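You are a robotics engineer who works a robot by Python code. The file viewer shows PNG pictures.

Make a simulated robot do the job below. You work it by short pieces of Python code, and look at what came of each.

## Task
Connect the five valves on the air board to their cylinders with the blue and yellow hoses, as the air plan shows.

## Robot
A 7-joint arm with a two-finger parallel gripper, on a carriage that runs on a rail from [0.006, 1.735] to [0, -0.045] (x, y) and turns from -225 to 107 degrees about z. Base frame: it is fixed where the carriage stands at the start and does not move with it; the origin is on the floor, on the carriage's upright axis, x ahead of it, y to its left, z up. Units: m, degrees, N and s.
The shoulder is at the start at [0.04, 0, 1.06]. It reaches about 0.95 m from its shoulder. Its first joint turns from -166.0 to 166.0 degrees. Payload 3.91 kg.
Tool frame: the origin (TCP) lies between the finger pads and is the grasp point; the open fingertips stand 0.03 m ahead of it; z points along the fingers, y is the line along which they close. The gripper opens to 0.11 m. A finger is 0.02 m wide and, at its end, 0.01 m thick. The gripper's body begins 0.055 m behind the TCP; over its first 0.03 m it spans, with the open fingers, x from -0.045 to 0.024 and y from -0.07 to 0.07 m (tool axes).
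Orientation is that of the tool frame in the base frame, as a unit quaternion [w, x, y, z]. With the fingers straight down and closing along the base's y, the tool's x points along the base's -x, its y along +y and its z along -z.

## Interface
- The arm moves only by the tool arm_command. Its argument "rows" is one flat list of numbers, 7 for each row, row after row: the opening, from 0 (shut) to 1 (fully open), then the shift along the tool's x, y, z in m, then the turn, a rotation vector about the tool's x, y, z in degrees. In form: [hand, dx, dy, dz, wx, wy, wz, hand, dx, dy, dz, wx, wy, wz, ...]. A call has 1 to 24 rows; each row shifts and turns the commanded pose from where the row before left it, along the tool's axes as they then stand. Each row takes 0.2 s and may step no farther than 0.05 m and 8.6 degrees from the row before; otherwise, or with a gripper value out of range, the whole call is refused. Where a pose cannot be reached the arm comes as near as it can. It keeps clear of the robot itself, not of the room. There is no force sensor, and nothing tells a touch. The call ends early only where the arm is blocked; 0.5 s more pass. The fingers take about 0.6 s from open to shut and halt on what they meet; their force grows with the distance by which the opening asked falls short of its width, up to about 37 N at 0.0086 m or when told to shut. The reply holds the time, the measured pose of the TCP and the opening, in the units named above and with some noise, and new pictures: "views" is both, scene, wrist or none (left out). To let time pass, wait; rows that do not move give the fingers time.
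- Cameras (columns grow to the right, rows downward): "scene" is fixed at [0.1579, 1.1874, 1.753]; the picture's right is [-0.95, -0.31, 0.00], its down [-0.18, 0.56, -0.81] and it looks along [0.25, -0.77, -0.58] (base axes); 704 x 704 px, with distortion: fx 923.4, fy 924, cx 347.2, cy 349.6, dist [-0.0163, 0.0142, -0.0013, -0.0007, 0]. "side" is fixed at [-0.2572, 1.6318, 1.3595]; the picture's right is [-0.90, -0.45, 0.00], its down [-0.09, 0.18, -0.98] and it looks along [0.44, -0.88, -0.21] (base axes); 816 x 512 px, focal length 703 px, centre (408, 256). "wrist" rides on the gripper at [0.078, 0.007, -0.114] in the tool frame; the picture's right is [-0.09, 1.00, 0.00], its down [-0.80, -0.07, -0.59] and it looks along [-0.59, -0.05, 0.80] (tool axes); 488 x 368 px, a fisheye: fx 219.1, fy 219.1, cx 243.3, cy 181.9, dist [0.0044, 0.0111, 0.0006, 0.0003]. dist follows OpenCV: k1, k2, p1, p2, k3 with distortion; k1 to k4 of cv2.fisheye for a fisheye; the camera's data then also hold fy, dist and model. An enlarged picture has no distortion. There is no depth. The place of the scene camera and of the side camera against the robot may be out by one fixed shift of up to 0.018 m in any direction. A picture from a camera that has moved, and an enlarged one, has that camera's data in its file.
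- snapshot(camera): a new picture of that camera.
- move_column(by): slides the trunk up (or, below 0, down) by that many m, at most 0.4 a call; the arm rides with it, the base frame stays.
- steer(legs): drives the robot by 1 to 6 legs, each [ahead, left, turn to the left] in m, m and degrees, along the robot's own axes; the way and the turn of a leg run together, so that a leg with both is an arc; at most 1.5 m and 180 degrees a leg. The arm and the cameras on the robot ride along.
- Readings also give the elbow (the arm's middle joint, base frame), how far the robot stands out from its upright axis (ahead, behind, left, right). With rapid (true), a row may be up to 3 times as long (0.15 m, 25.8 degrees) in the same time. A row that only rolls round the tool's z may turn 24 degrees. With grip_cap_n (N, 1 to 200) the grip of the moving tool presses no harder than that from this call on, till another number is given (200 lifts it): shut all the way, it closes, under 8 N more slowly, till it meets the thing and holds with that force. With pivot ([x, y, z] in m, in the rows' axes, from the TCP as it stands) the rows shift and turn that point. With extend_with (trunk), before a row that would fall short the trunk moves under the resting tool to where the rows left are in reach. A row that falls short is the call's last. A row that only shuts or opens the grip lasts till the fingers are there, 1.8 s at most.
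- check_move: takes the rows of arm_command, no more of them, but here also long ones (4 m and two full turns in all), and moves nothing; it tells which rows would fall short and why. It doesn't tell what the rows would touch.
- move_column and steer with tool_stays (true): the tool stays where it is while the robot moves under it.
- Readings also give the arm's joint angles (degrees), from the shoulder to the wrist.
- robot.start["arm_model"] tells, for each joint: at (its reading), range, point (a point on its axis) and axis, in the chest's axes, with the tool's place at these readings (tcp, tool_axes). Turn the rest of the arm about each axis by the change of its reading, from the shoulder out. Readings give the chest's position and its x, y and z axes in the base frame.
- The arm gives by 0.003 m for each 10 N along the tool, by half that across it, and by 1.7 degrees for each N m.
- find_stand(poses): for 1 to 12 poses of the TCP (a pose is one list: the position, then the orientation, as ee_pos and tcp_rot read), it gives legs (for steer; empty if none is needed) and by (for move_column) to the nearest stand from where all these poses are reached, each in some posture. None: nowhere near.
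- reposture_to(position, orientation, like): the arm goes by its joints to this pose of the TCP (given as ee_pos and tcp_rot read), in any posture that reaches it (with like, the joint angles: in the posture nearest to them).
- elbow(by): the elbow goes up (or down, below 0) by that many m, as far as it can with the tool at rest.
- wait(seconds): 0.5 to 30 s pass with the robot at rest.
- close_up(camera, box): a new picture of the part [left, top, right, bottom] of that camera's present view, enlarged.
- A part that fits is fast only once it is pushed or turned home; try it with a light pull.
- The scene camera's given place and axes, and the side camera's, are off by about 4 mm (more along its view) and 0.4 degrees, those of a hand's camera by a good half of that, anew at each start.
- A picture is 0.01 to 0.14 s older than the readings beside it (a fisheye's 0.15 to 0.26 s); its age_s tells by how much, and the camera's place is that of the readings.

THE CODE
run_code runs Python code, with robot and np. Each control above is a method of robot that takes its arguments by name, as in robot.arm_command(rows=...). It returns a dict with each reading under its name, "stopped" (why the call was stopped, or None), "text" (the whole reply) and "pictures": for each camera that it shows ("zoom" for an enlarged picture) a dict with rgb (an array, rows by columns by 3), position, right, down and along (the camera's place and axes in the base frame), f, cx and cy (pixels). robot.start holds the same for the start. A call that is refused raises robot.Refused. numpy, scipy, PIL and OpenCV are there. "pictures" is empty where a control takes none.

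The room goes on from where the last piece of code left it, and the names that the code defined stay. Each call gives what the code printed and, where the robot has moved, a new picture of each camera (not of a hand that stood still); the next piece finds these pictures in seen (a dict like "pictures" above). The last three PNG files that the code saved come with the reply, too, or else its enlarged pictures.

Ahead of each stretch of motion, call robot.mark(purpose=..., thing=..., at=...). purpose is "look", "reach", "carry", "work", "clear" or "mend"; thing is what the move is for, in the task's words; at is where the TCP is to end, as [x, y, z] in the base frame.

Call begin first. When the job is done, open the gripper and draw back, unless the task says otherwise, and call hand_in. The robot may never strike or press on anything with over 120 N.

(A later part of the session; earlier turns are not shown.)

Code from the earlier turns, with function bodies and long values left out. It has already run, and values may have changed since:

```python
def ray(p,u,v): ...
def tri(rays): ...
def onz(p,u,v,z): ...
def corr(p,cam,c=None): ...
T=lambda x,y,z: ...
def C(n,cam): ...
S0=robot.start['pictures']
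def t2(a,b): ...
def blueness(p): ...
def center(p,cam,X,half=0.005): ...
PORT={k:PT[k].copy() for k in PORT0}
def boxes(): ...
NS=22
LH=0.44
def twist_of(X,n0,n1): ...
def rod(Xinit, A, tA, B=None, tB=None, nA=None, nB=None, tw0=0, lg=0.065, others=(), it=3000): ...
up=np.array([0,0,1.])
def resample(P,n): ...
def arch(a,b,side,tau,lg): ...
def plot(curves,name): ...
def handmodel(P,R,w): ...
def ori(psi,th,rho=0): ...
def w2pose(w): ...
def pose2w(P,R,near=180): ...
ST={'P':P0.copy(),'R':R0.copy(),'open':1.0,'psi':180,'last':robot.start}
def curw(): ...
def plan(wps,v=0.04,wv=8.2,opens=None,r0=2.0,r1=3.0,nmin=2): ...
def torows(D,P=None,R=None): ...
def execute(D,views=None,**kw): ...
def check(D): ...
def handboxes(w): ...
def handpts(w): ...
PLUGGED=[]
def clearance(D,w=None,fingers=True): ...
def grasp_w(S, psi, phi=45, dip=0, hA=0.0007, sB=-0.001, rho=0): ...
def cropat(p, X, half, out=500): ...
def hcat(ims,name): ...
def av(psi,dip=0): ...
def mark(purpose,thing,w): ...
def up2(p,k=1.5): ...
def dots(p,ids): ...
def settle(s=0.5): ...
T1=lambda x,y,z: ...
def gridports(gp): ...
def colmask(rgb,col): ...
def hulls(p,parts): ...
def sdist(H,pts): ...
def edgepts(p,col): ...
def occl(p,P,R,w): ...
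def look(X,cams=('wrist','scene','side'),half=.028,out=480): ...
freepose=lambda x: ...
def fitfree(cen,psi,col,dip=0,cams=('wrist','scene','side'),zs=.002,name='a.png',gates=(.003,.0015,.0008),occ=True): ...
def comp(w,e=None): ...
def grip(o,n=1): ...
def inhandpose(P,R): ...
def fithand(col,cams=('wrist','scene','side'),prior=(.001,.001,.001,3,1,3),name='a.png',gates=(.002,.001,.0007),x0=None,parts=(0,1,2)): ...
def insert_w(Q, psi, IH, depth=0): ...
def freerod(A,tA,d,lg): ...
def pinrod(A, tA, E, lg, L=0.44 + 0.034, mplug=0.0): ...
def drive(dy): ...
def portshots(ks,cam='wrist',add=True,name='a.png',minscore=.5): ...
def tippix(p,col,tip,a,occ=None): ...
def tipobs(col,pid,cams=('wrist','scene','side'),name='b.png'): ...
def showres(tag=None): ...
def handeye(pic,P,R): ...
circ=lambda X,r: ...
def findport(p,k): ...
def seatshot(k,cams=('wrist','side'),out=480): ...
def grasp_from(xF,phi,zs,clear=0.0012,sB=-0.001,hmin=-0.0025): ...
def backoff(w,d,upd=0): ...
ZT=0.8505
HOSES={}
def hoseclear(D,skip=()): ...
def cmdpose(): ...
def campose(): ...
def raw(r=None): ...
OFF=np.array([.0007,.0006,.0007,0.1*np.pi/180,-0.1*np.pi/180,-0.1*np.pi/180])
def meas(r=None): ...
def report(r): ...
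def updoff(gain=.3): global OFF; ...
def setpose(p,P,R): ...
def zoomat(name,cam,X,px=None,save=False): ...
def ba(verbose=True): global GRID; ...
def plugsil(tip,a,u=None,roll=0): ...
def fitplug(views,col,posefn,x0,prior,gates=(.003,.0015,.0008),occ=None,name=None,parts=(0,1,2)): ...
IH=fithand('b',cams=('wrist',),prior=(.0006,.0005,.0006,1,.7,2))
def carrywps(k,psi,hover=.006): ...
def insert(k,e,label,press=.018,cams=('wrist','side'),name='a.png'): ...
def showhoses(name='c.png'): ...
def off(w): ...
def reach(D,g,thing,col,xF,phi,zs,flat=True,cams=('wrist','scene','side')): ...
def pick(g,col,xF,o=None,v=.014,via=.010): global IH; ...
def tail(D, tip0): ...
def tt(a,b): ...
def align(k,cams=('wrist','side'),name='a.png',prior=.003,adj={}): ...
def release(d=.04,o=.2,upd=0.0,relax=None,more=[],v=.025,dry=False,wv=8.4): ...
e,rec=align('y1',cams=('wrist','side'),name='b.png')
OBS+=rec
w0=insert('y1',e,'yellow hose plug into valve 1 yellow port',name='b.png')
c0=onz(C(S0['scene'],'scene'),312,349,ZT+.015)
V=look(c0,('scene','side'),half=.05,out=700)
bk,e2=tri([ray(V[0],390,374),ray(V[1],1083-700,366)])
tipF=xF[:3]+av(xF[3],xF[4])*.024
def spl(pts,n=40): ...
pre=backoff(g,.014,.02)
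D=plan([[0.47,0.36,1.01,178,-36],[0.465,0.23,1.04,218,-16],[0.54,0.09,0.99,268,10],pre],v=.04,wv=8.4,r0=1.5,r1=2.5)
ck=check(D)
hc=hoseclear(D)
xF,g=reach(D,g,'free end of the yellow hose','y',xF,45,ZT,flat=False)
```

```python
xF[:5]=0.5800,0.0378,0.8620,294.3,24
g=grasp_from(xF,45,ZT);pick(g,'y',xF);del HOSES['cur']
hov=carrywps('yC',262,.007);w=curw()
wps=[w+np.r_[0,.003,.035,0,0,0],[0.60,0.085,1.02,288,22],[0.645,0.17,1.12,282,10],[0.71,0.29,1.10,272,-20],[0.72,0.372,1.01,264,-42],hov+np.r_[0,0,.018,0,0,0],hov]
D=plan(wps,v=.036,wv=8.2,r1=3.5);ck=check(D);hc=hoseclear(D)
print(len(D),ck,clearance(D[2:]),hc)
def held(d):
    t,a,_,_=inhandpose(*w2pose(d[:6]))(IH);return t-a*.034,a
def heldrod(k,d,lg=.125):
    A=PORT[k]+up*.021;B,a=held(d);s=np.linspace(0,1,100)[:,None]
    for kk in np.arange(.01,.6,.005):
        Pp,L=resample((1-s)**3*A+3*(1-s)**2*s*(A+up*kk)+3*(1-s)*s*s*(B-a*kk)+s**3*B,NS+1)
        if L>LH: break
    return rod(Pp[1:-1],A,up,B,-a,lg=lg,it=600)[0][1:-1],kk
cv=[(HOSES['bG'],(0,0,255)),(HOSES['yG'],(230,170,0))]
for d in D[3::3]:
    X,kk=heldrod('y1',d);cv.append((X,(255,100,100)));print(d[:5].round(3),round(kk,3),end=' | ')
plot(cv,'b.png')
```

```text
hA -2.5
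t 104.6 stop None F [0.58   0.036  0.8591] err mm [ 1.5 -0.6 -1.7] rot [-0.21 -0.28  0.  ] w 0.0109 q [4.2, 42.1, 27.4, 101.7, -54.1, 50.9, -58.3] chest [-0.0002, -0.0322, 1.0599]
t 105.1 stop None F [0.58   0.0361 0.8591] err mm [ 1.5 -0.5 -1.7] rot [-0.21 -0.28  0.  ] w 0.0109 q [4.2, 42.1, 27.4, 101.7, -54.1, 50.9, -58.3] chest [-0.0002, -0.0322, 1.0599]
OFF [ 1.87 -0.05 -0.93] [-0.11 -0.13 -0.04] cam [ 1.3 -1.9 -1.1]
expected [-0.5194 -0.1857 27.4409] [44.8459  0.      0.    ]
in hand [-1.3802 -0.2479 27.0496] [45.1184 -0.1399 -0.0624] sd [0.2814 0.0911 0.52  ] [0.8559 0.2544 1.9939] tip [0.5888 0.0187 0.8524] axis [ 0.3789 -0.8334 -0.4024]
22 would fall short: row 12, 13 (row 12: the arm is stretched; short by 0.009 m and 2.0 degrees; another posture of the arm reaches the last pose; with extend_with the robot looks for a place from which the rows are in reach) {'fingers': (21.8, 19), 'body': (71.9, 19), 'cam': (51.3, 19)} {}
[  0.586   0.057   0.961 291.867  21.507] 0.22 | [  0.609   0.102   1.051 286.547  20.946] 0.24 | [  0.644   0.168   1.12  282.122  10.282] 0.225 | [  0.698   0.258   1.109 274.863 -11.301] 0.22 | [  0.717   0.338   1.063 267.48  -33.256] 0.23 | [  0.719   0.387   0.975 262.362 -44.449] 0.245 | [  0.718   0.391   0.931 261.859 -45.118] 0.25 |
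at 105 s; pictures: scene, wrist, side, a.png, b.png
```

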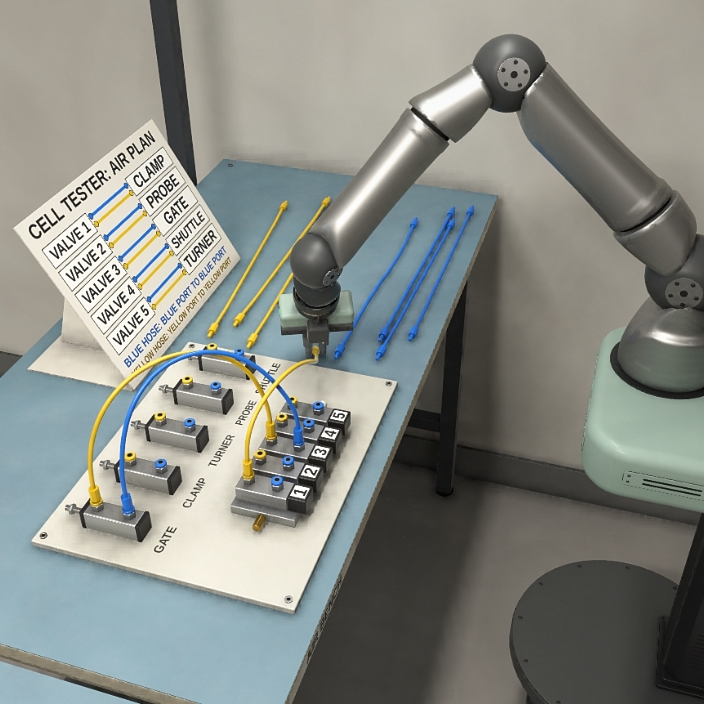

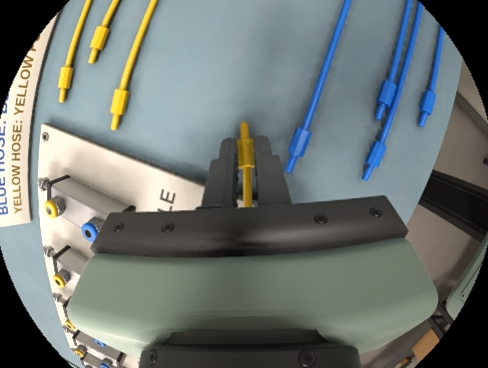

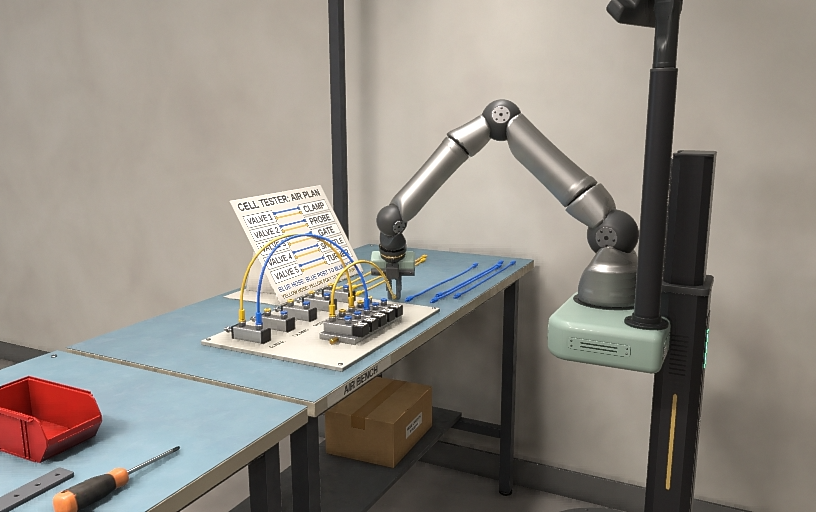

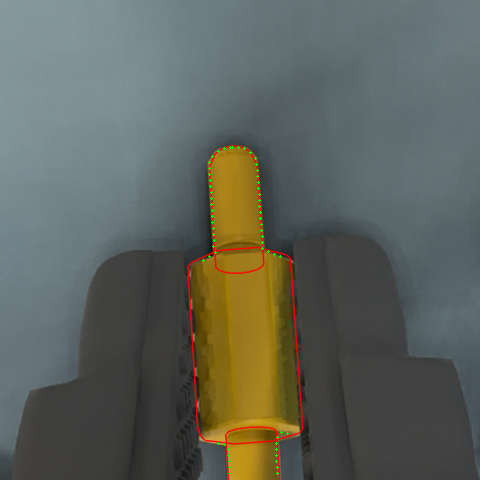

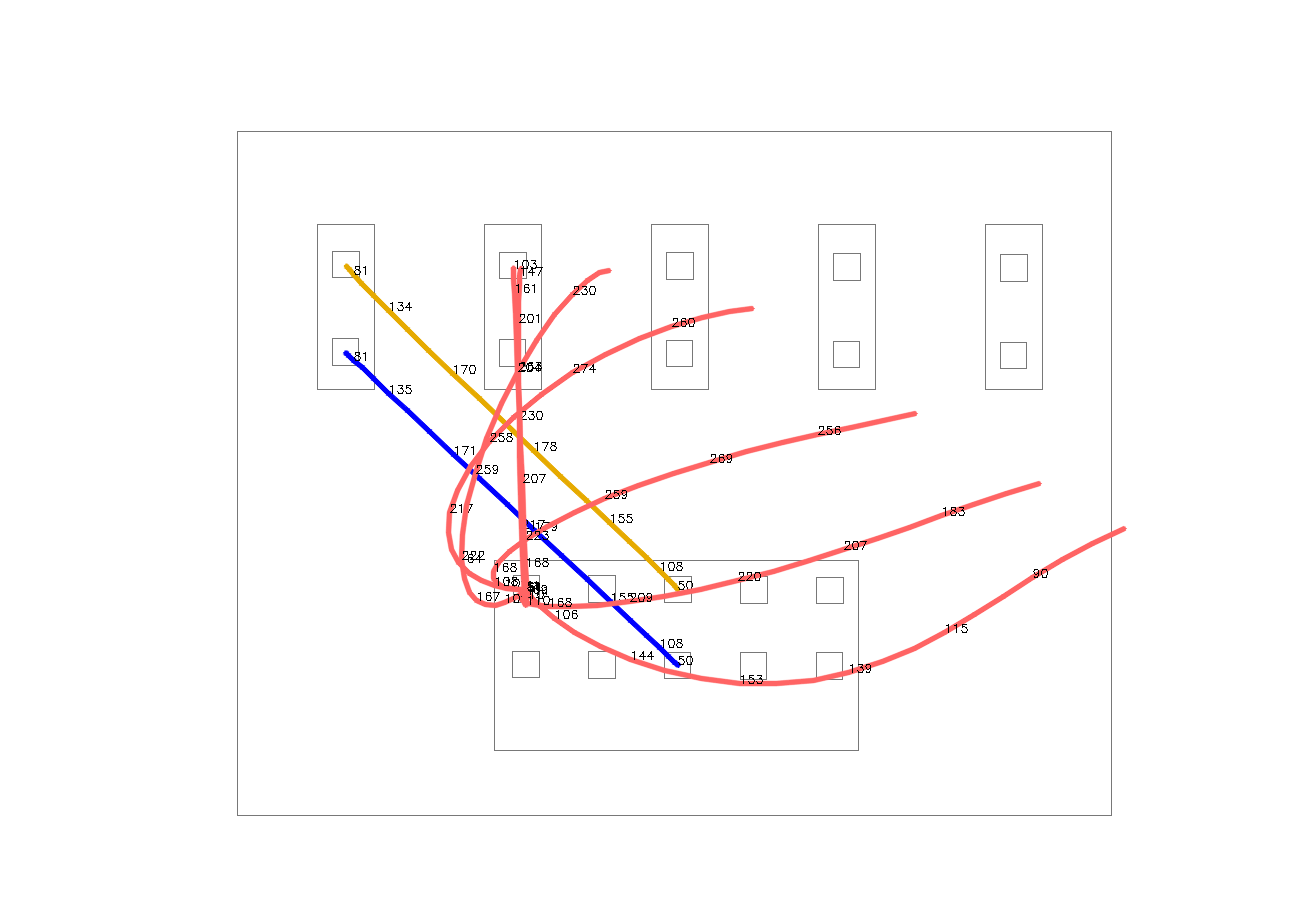

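```python
wps=[w+np.r_[0,.003,.035,0,0,0],[0.605,0.10,1.0,286,15],[0.65,0.19,1.055,278,-5],[0.703,0.30,1.045,268,-30],[0.718,0.375,0.99,263,-43],hov+np.r_[0,0,.018,0,0,0],hov]
D=plan(wps,v=.034,wv=8.2,r1=3.5);ck=check(D);hc=hoseclear(D)
print(len(D),ck,clearance(D[2:]),hc)
assert 'every row' in ck and min([v[0] for v in hc.values()]+[99])>15 and len(D)<=24
mark('carry','free end of the yellow hose',hov)
r=execute(D);r=settle();updoff()
e,rec=align('yC',cams=('wrist','scene','side'),name='b.png');showhoses()
```

```text
19 every row is in reach {'fingers': (21.8, 16), 'body': (71.9, 16), 'cam': (51.3, 16)} {}
t 109.4 stop None F [0.7195 0.3912 0.9296] err mm [ 1.5  0.1 -1.3] rot [-0.29 -0.02  0.14] w 0.0109 q [-3.7, 72.2, 51.6, 47.7, -10.4, 47.6, -61.7] chest [0.0001, -0.0315, 1.0623]
t 109.9 stop None F [0.7195 0.3911 0.9295] err mm [ 1.5  0.  -1.4] rot [-0.29 -0.02  0.14] w 0.0109 q [-3.7, 72.2, 51.6, 47.7, -10.4, 47.6, -61.7] chest [0.0001, -0.0315, 1.0623]
OFF [ 1.79 -0.16 -1.12] [-0.16 -0.1   0.  ] cam [ 1.8 -1.2 -2. ]
wrist port [0.55 1.16] 0.80 tip [-0.16 -0.38] -0.07
scene port [-0.23  0.11] 0.72 tip [1.41 3.31] -0.54
side port [-0.06 -0.17] 0.64 tip [ 0.35 -0.  ] -0.10
predicted port-tip [ 0.0014  0.2256 -6.7627] measured [-0.3413  1.8259 -5.8994] sd [0.0986 0.1964 0.207 ] res [ 0.1 -0.5 -1.8 -0.6  2.   0.7]
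at 110 s; pictures: scene, wrist, side, b.png, c.png
```

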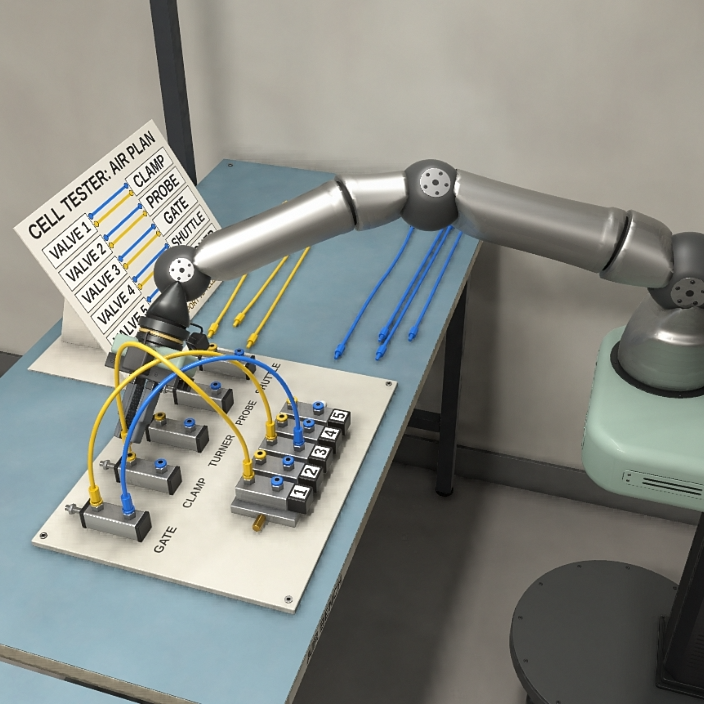

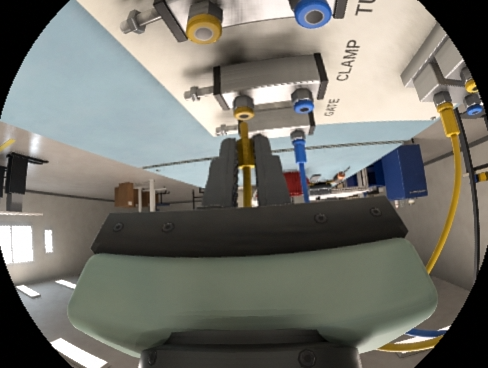

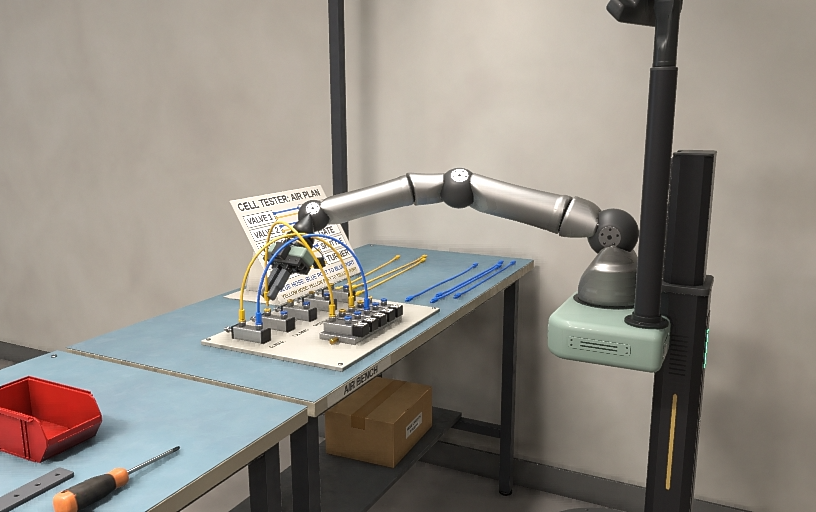

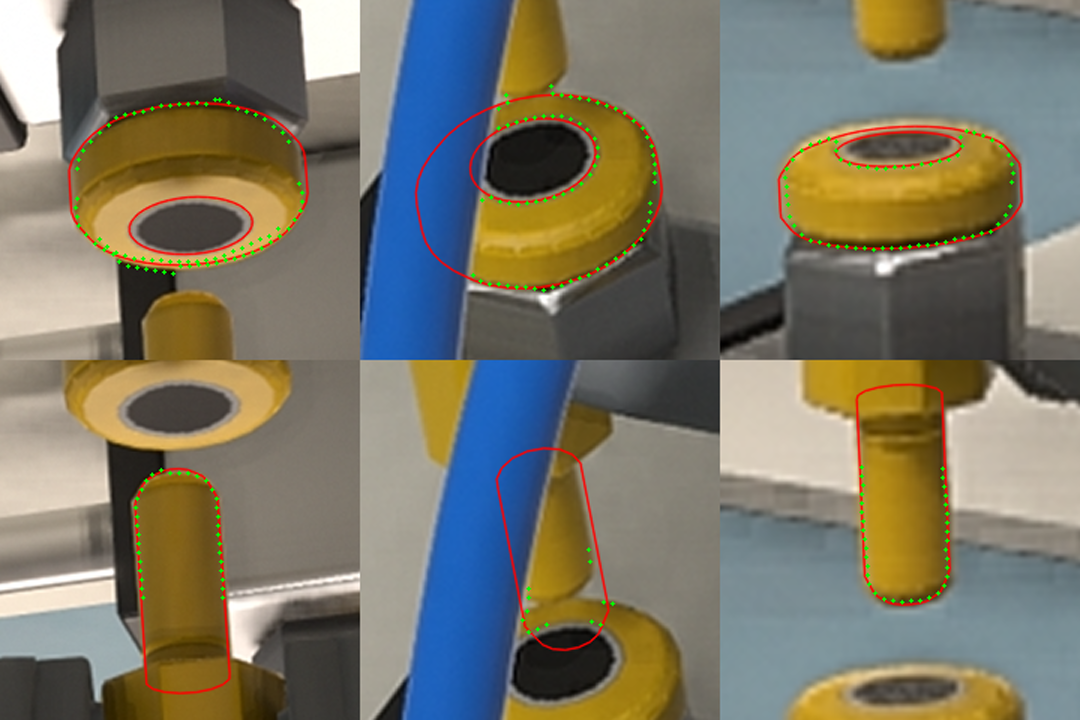

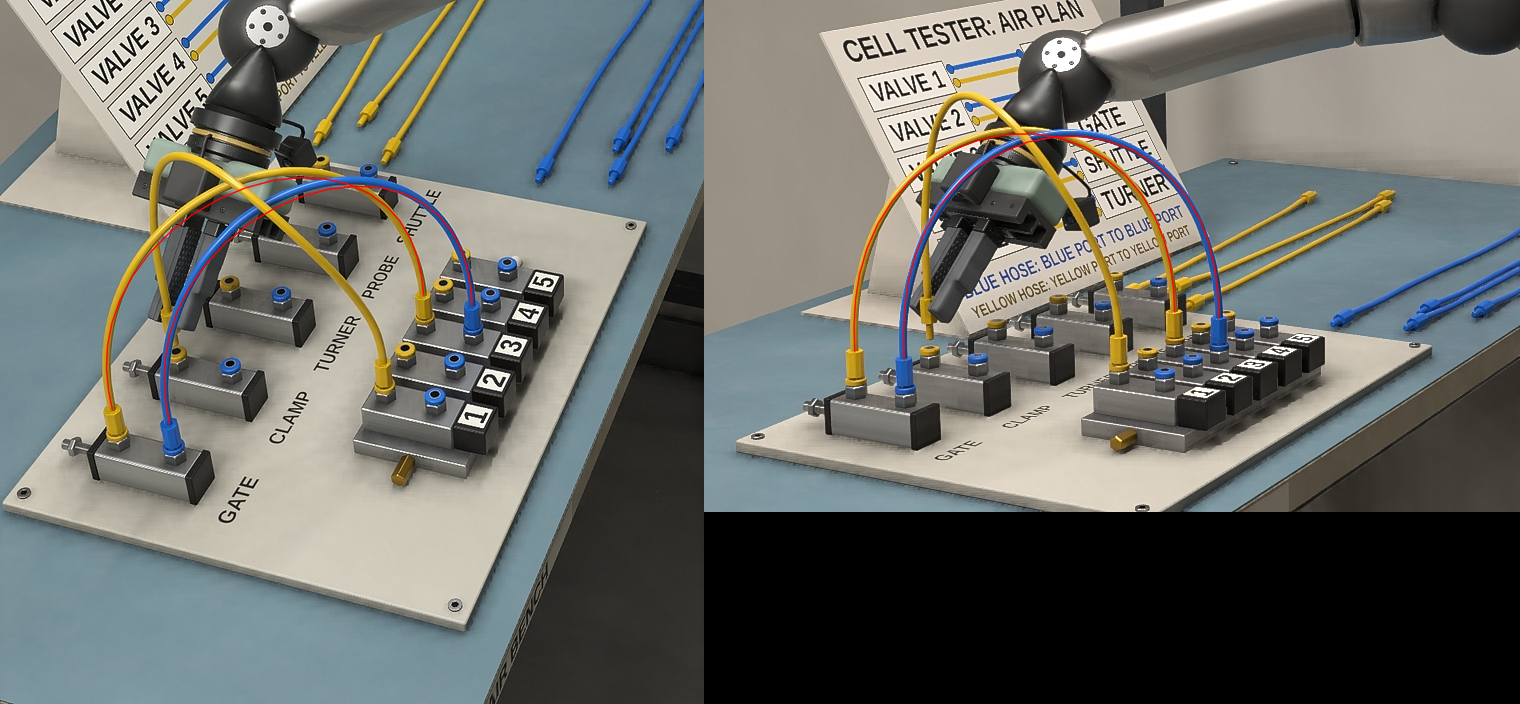

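```python
e,rec=align('yC',cams=('wrist','side'),name='b.png');OBS+=rec
w0=insert('yC',e,'yellow hose plug into CLAMP yellow port',name='a.png')
```

```text
wrist port [0.54 1.16] 0.80 tip [-0.16 -0.38] -0.08
side port [-0.07 -0.17] 0.63 tip [ 0.35 -0.01] -0.10
predicted port-tip [ 0.0014  0.2256 -6.7627] measured [-0.4022  1.488  -5.8227] sd [0.1039 0.2398 0.2101] res [ 0.3 -0.8  0.4  1.1]
t 110.9 stop None F [0.7188 0.3918 0.9192] err mm [ 1.2 -0.7  1.1] rot [-0.04 -0.08  0.03] w 0.0109 q [-3.7, 73.1, 51.6, 47.9, -10.4, 46.6, -62.3] chest [-0.0002, -0.0317, 1.0624]
t 112.5 stop None F [0.7197 0.3923 0.9122] err mm [ 2.2  0.2 -2.1] rot [-0.29  0.05 -0.01] w 0.0109 q [-3.8, 73.6, 51.4, 47.9, -10.4, 46.3, -62.5] chest [0.0002, -0.0314, 1.0621]
t 113.0 stop None F [0.7198 0.3922 0.9122] err mm [ 2.3  0.2 -2.1] rot [-0.3  -0.1  -0.07] w 0.0109 q [-3.9, 73.6, 51.3, 47.8, -10.5, 46.4, -62.4] chest [0.0002, -0.0314, 1.0622]
at 113 s; pictures: scene, wrist, side, b.png, a.png
```

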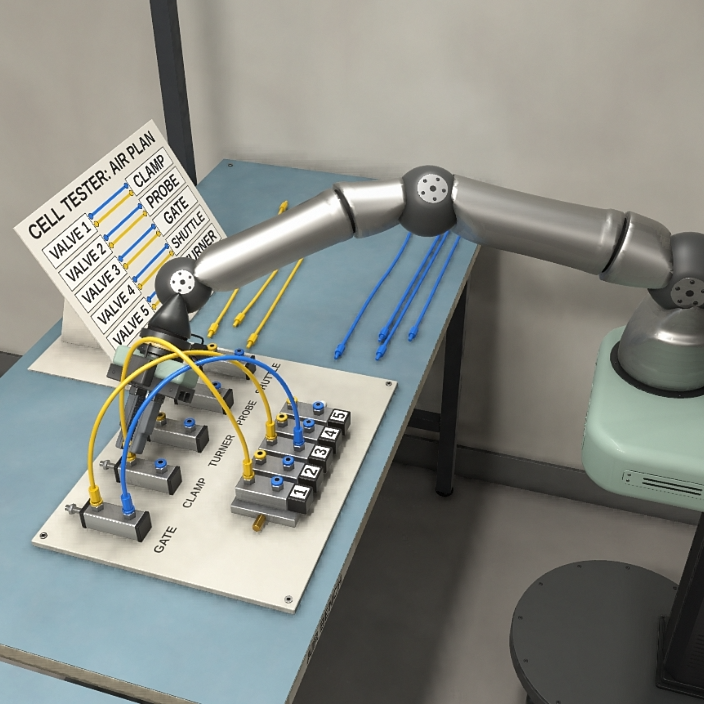

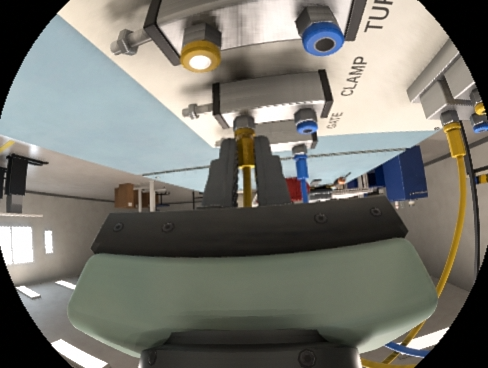

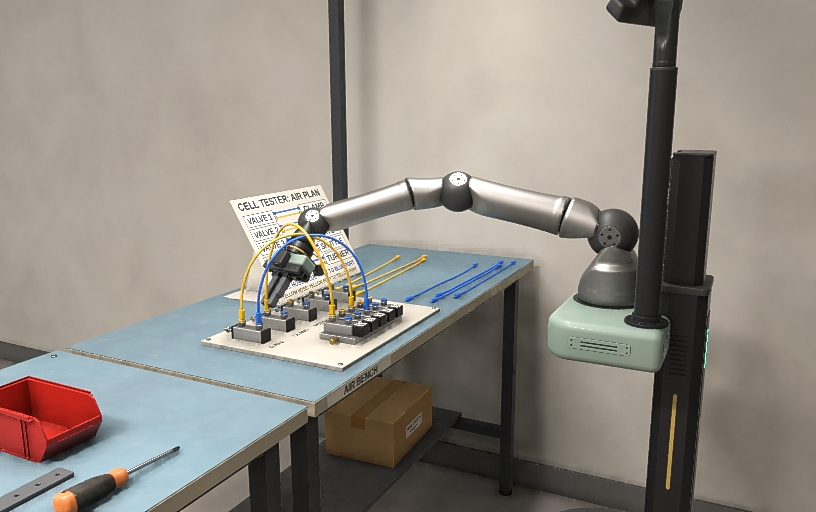

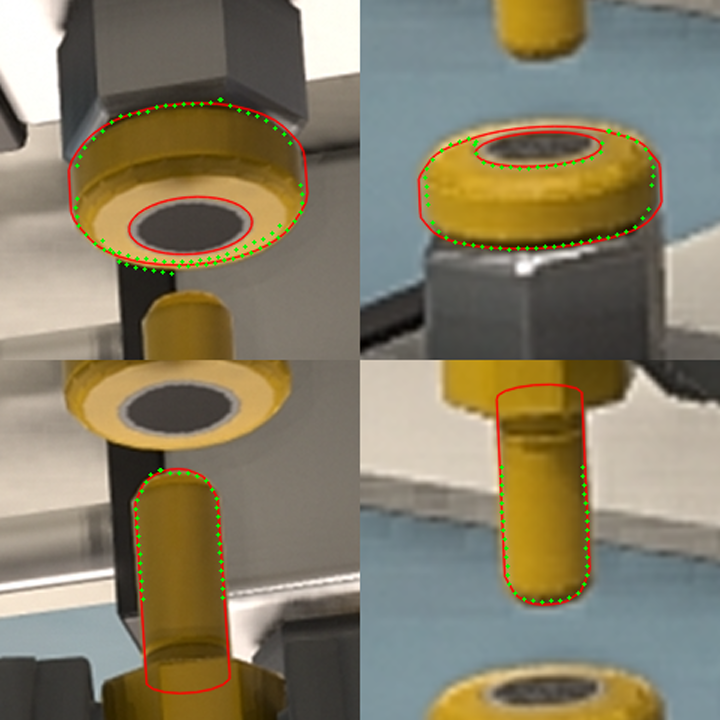

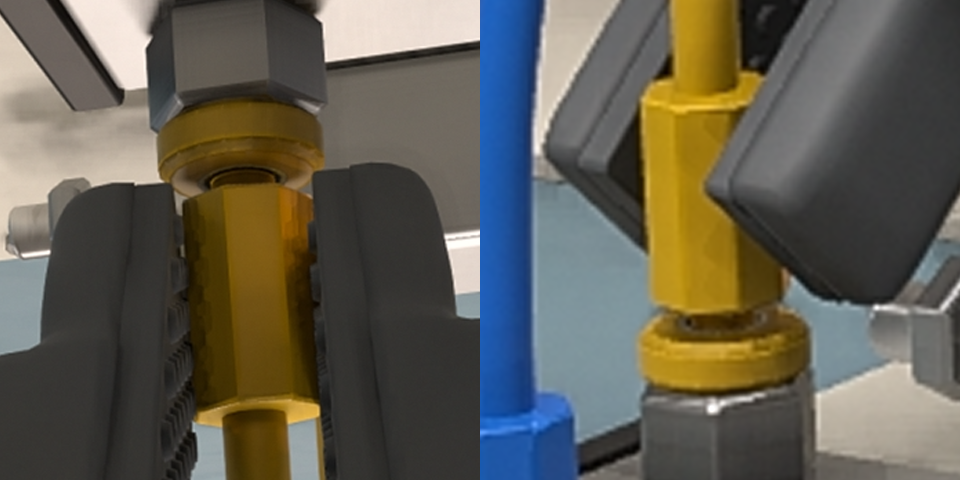

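```python
u=av(w0[3]);dn=lambda d,f=0:w0+np.r_[-up*d-u*f,0,0,0]
mark('mend','yellow hose plug into CLAMP yellow port',dn(.0133))
D=np.array([np.r_[dn(d,f),0] for d,f in [(.0145,.0012),(.018,.0022),(.021,.003),(.021,.003)]])
r=execute(D);r=settle()
V=seatshot('yC');hcat([v['rgb'] for v in V],'a.png')
```

```text
t 113.8 stop None F [0.7202 0.3936 0.9104] err mm [ 2.2 -1.9  6.3] rot [-0.04 -0.16 -0.18] w 0.0108 q [-3.9, 74.0, 51.4, 47.6, -10.3, 46.1, -62.7] chest [-0.0011, -0.0341, 1.0636]
t 114.4 stop None F [0.7202 0.3936 0.9104] err mm [ 2.2 -1.9  6.3] rot [-0.04 -0.16 -0.18] w 0.0108 q [-3.9, 74.0, 51.4, 47.6, -10.4, 46.2, -62.7] chest [-0.0012, -0.034, 1.0634]
at 114 s; pictures: scene, wrist, side, a.png
```

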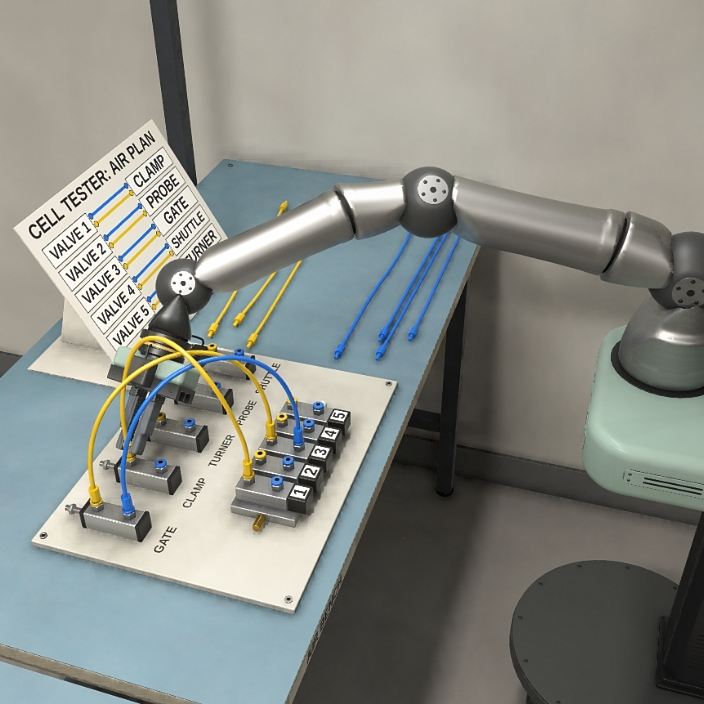

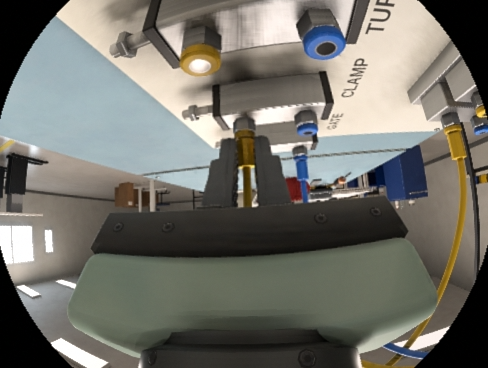

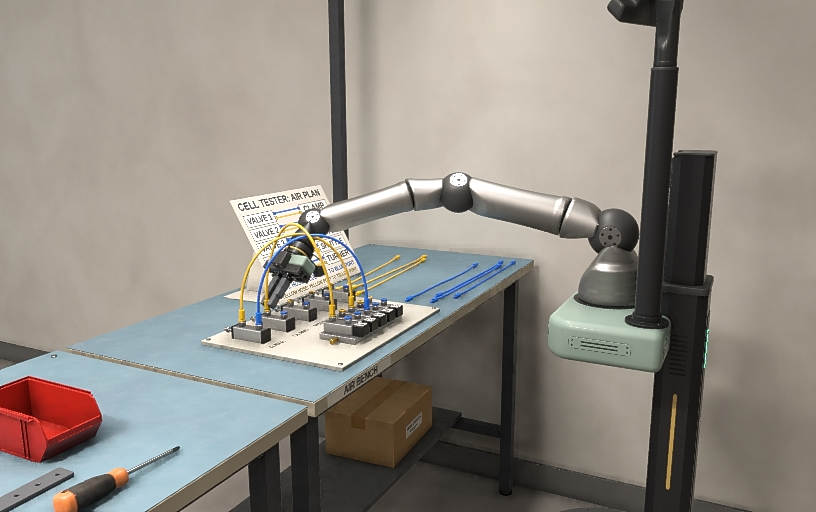

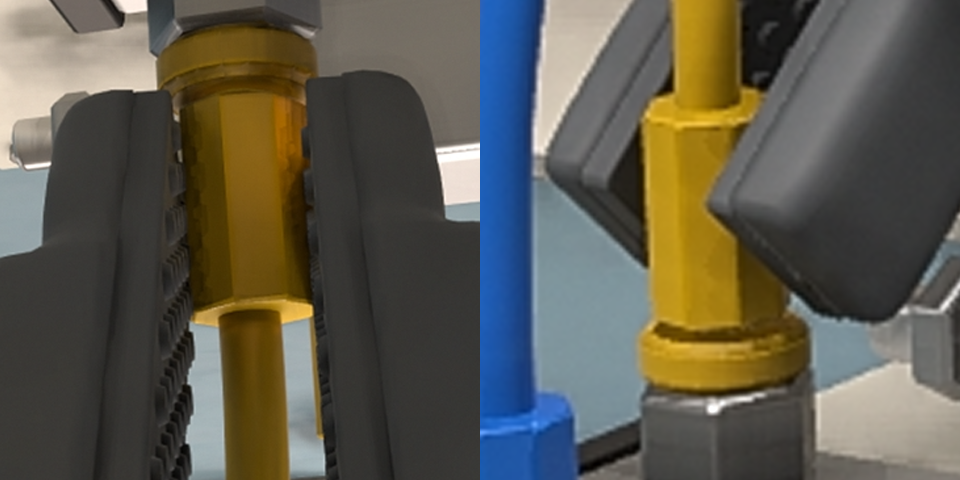

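```python
mark('work','yellow hose plug into CLAMP yellow port',dn(.0133))
D=np.array([np.r_[dn(d,f),0] for d,f in [(.015,.001),(.0103,-.0005)]])
r=execute(D);r=settle()
V2=seatshot('yC');hcat([v['rgb'] for v in [V[1]]+V2],'a.png')
```

```text
t 114.9 stop None F [0.7202 0.3938 0.9104] err mm [ 2.7  1.7 -4.4] rot [-0.55 -0.04  0.03] w 0.0108 q [-3.9, 73.5, 51.1, 47.8, -10.4, 46.4, -62.4] chest [-0.0006, -0.0326, 1.0622]
t 115.5 stop None F [0.7201 0.3938 0.9105] err mm [ 2.6  1.8 -4.3] rot [-0.57  0.14  0.03] w 0.0108 q [-4.1, 73.6, 51.0, 47.6, -10.5, 46.6, -62.3] chest [-0.0005, -0.0327, 1.0625]
at 115 s; pictures: scene, wrist, side, a.png
```

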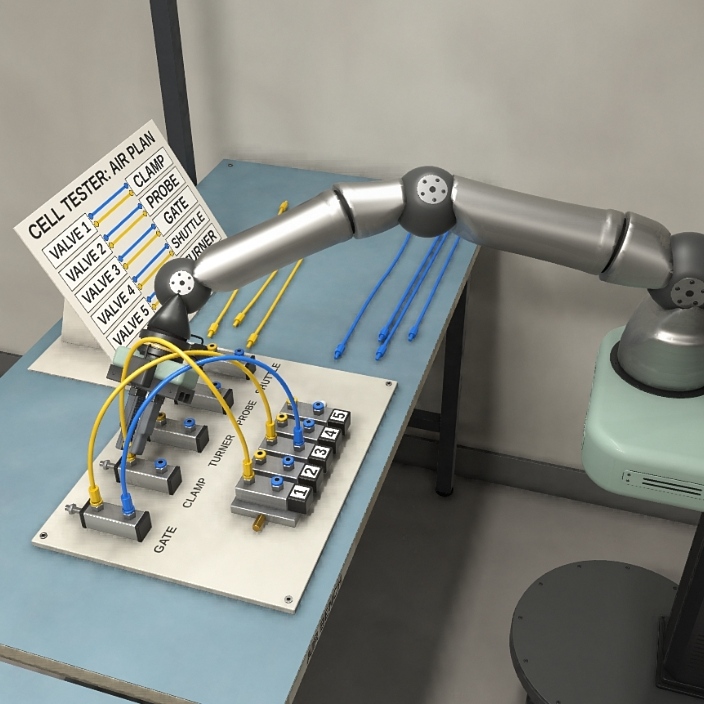

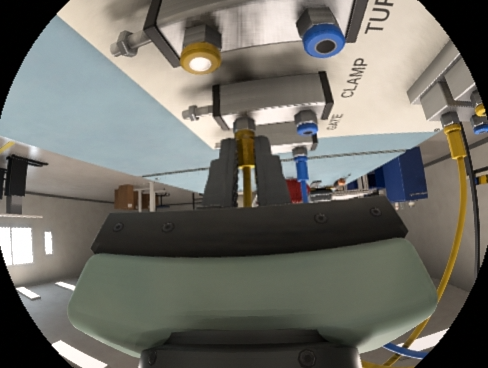

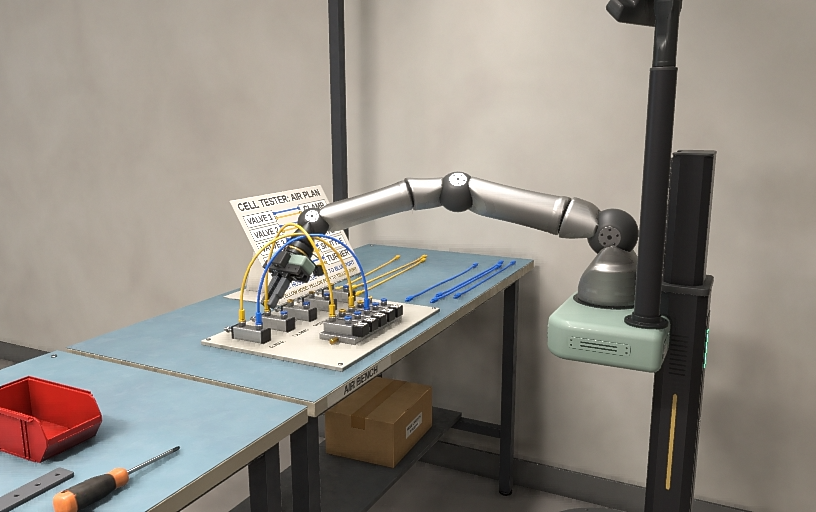

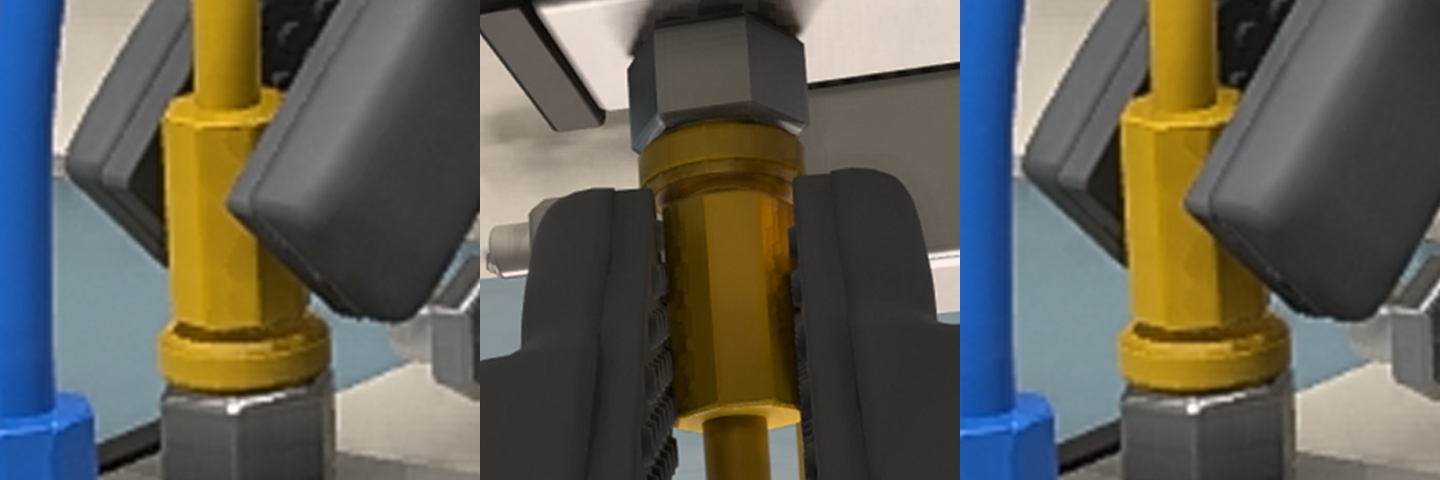

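```python
PLUGGED.append('yC');HOSES['yC']=arch('y1','yC',1,190,.125)[0][1:-1]
def insert(k,e,label,press=.0205,cams=('wrist','side'),name='a.png'):
    w0=curw();w0[:2]+=e[:2];w0[2]+=e[2];u=av(w0[3])   # w0: tip level with the collar
    dn=lambda d,f=0:w0+np.r_[-up*d-u*f,0,0,0]
    mark('work',label,dn(.0133))
    r=execute(plan([dn(-.0015),dn(.007)],v=.0045,r0=1,r1=1))
    P,R=raw();dz=(P-ST['P']-OFF[:3])[2]
    if dz>.0042: print('did not enter');return w0
    D=np.array([np.r_[dn(d,f),0] for d,f in [(.0115,.0008),(.0165,.0019),(press,.0028),(press,.0028),(press,.0028),(.015,.0008),(.0106,-.0005)]])
    r=execute(D);r=settle();print('pull deflection mm',((raw()[0]-ST['P']-OFF[:3])[2]*1000).round(1))
    V=seatshot(k,cams);hcat([v['rgb'] for v in V],name);return w0
r=release(relax=w0+np.r_[0,0,-.013,0,0,0],d=.045)
xF=fitfree(np.array([0.4791,0.025,ZT+.006])-av(89.2)*.024,89.2,'b',cams=('scene','side'),occ=False,zs=.0003);xF[4]=0
g=grasp_from(xF,47,ZT);pre=backoff(g,.012,.02)
D=plan([[0.675,0.28,1.0,232,-32],[0.57,0.13,1.01,175,-2],[0.49,0.02,0.95,118,28],pre],v=.042,wv=8.45,r0=1.3,r1=2.2)
ck=check(D);hc=hoseclear(D);print(g,len(D),ck,clearance(D),hc);showhoses()
```

```text
t 117.1 stop None F [0.7149 0.3601 0.9432] err mm [ 1.6 -0.8 -0.6] rot [-0.05 -0.29  0.12] w 0.0219 q [1.2, 69.0, 52.5, 54.3, -9.3, 46.2, -62.8] chest [-0.0009, -0.0329, 1.0626]
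plug centre [0.4783 0.002  0.8564] psi,dip,roll [87.5346  0.692   0.0596] sd [0.3097 0.6394 0.2619] [0.4293 0.5037 2.7278]
hA 1.3
[ 0.4784  0.0037  0.8585 87.5346 43.      0.    ] 25 every row is in reach {'fingers': (30.0, 24), 'body': (71.9, 24), 'cam': (76.5, 0)} {'yCf': (26, 0)}
at 117 s; pictures: scene, wrist, side, a.png, c.png
```

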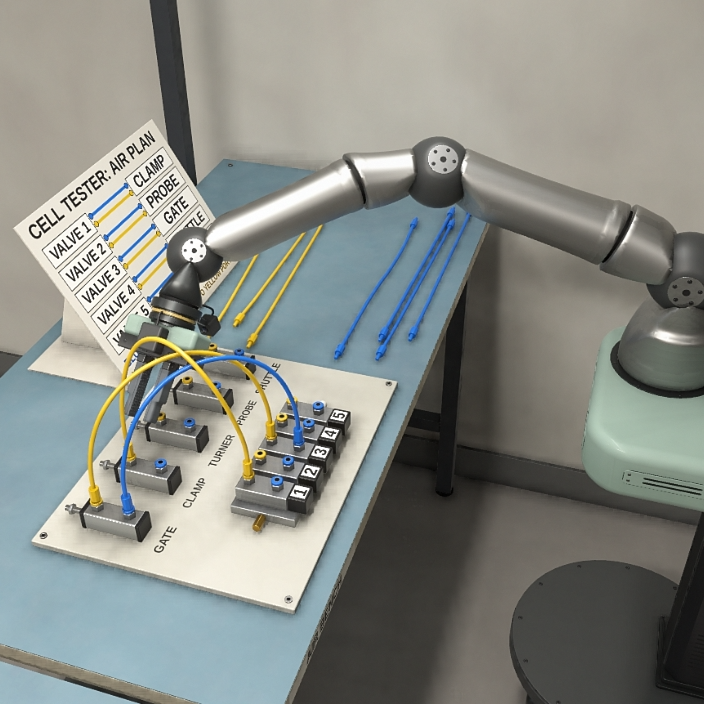

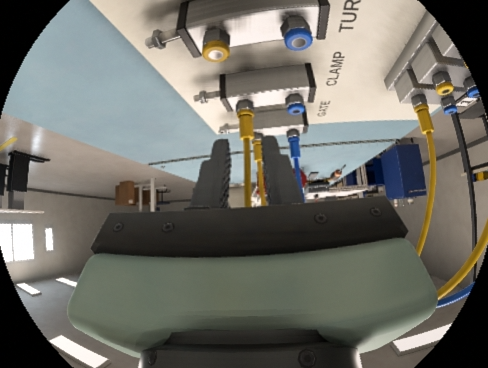

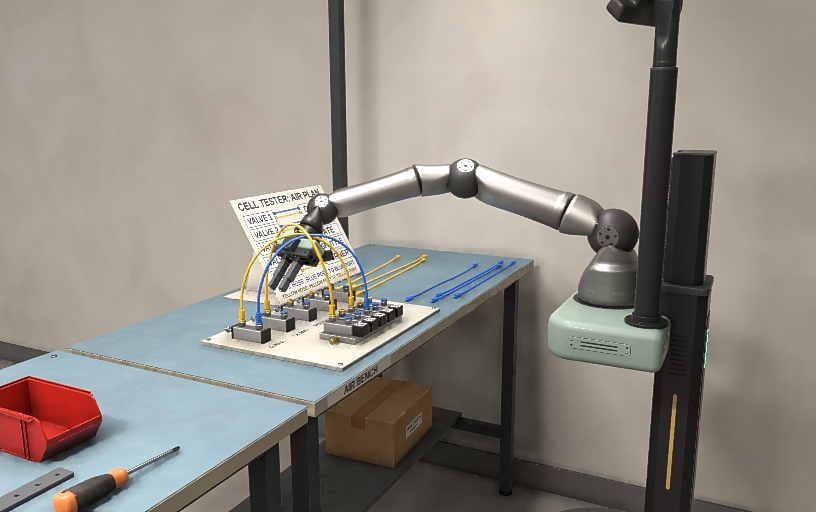

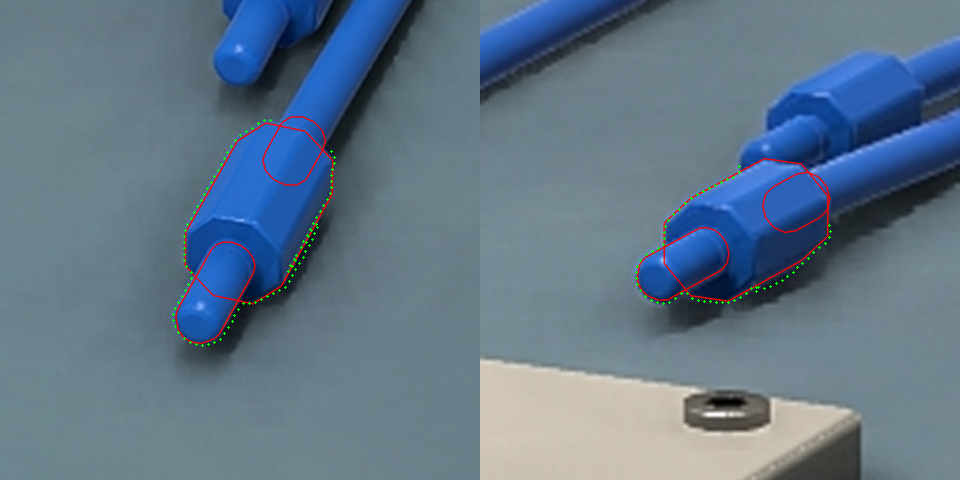

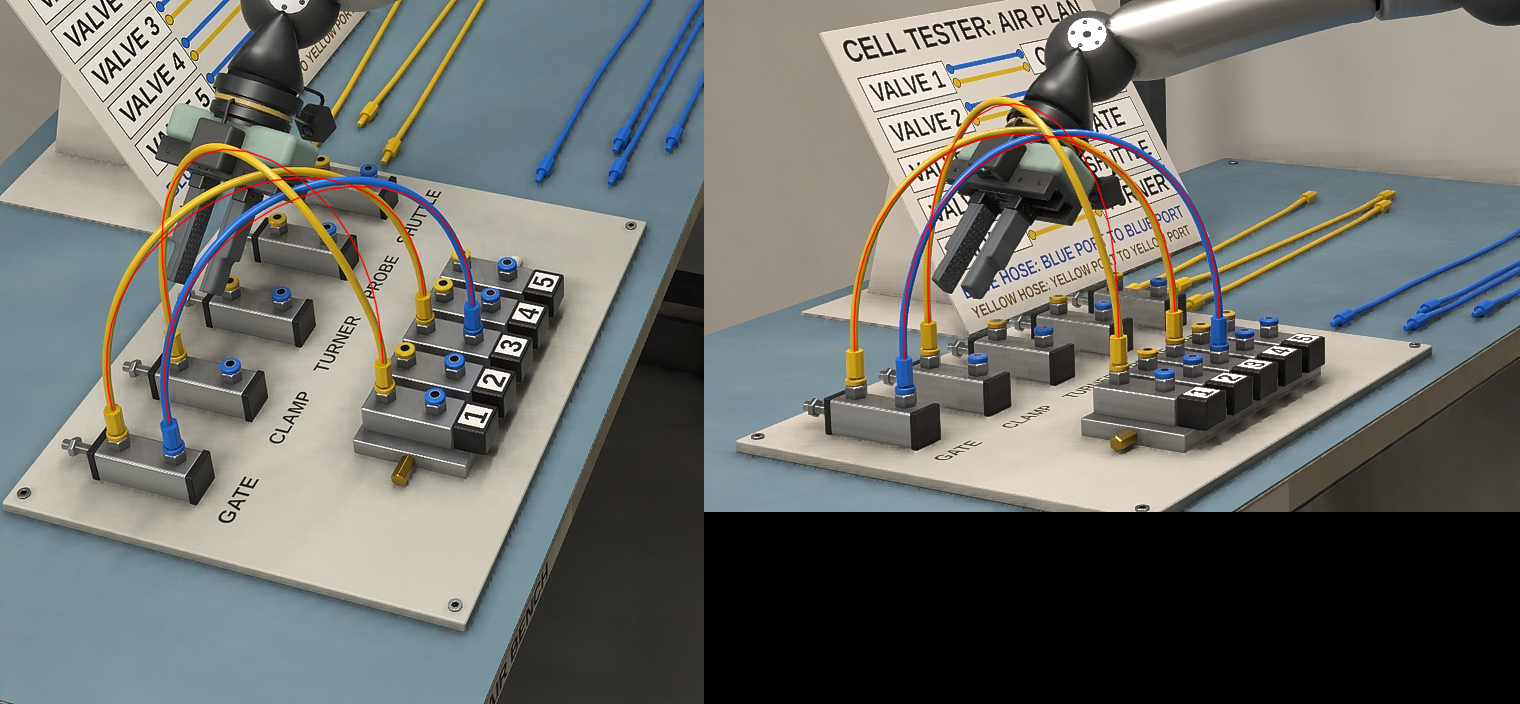

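```python
pre[3]+=6
D=plan([[0.675,0.28,1.0,232,-32],[0.57,0.13,1.01,175,-2],[0.49,0.02,0.95,120,28],pre],v=.042,wv=8.5,r0=1.2,r1=2.0)
ck=check(D);print(len(D),ck);assert len(D)<=24 and 'every row' in ck
xF,g=reach(D,g,'blue hose','b',xF,47,ZT)
print(g)
```

```text
24 every row is in reach
t 122.3 stop None F [ 0.4793 -0.0045  0.886 ] err mm [ 1.3  0.  -1.3] rot [-0.25 -0.33  0.17] w 0.0219 q [19.9, 35.5, 4.6, 113.7, 45.9, 57.5, 35.7] chest [-0.0005, -0.0337, 1.0606]
t 122.8 stop None F [ 0.4791 -0.0043  0.8861] err mm [ 1.1  0.1 -1.2] rot [-0.17 -0.26  0.2 ] w 0.0219 q [19.8, 35.4, 4.6, 113.7, 45.8, 57.5, 35.7] chest [-0.0005, -0.0337, 1.0606]
OFF [ 1.64 -0.27 -1.03] [-0.17 -0.15  0.05] cam [ 1.7 -1.7 -0.4]
plug centre [0.4785 0.0013 0.856 ] psi,dip,roll [87.8714  0.3553 -0.2268] sd [0.1924 0.2754 0.2371] [0.2376 0.4516 1.8549]
hA 0.8
[ 0.4786  0.003   0.8581 87.8714 43.      0.    ]
at 123 s; pictures: scene, wrist, side, b.png
```

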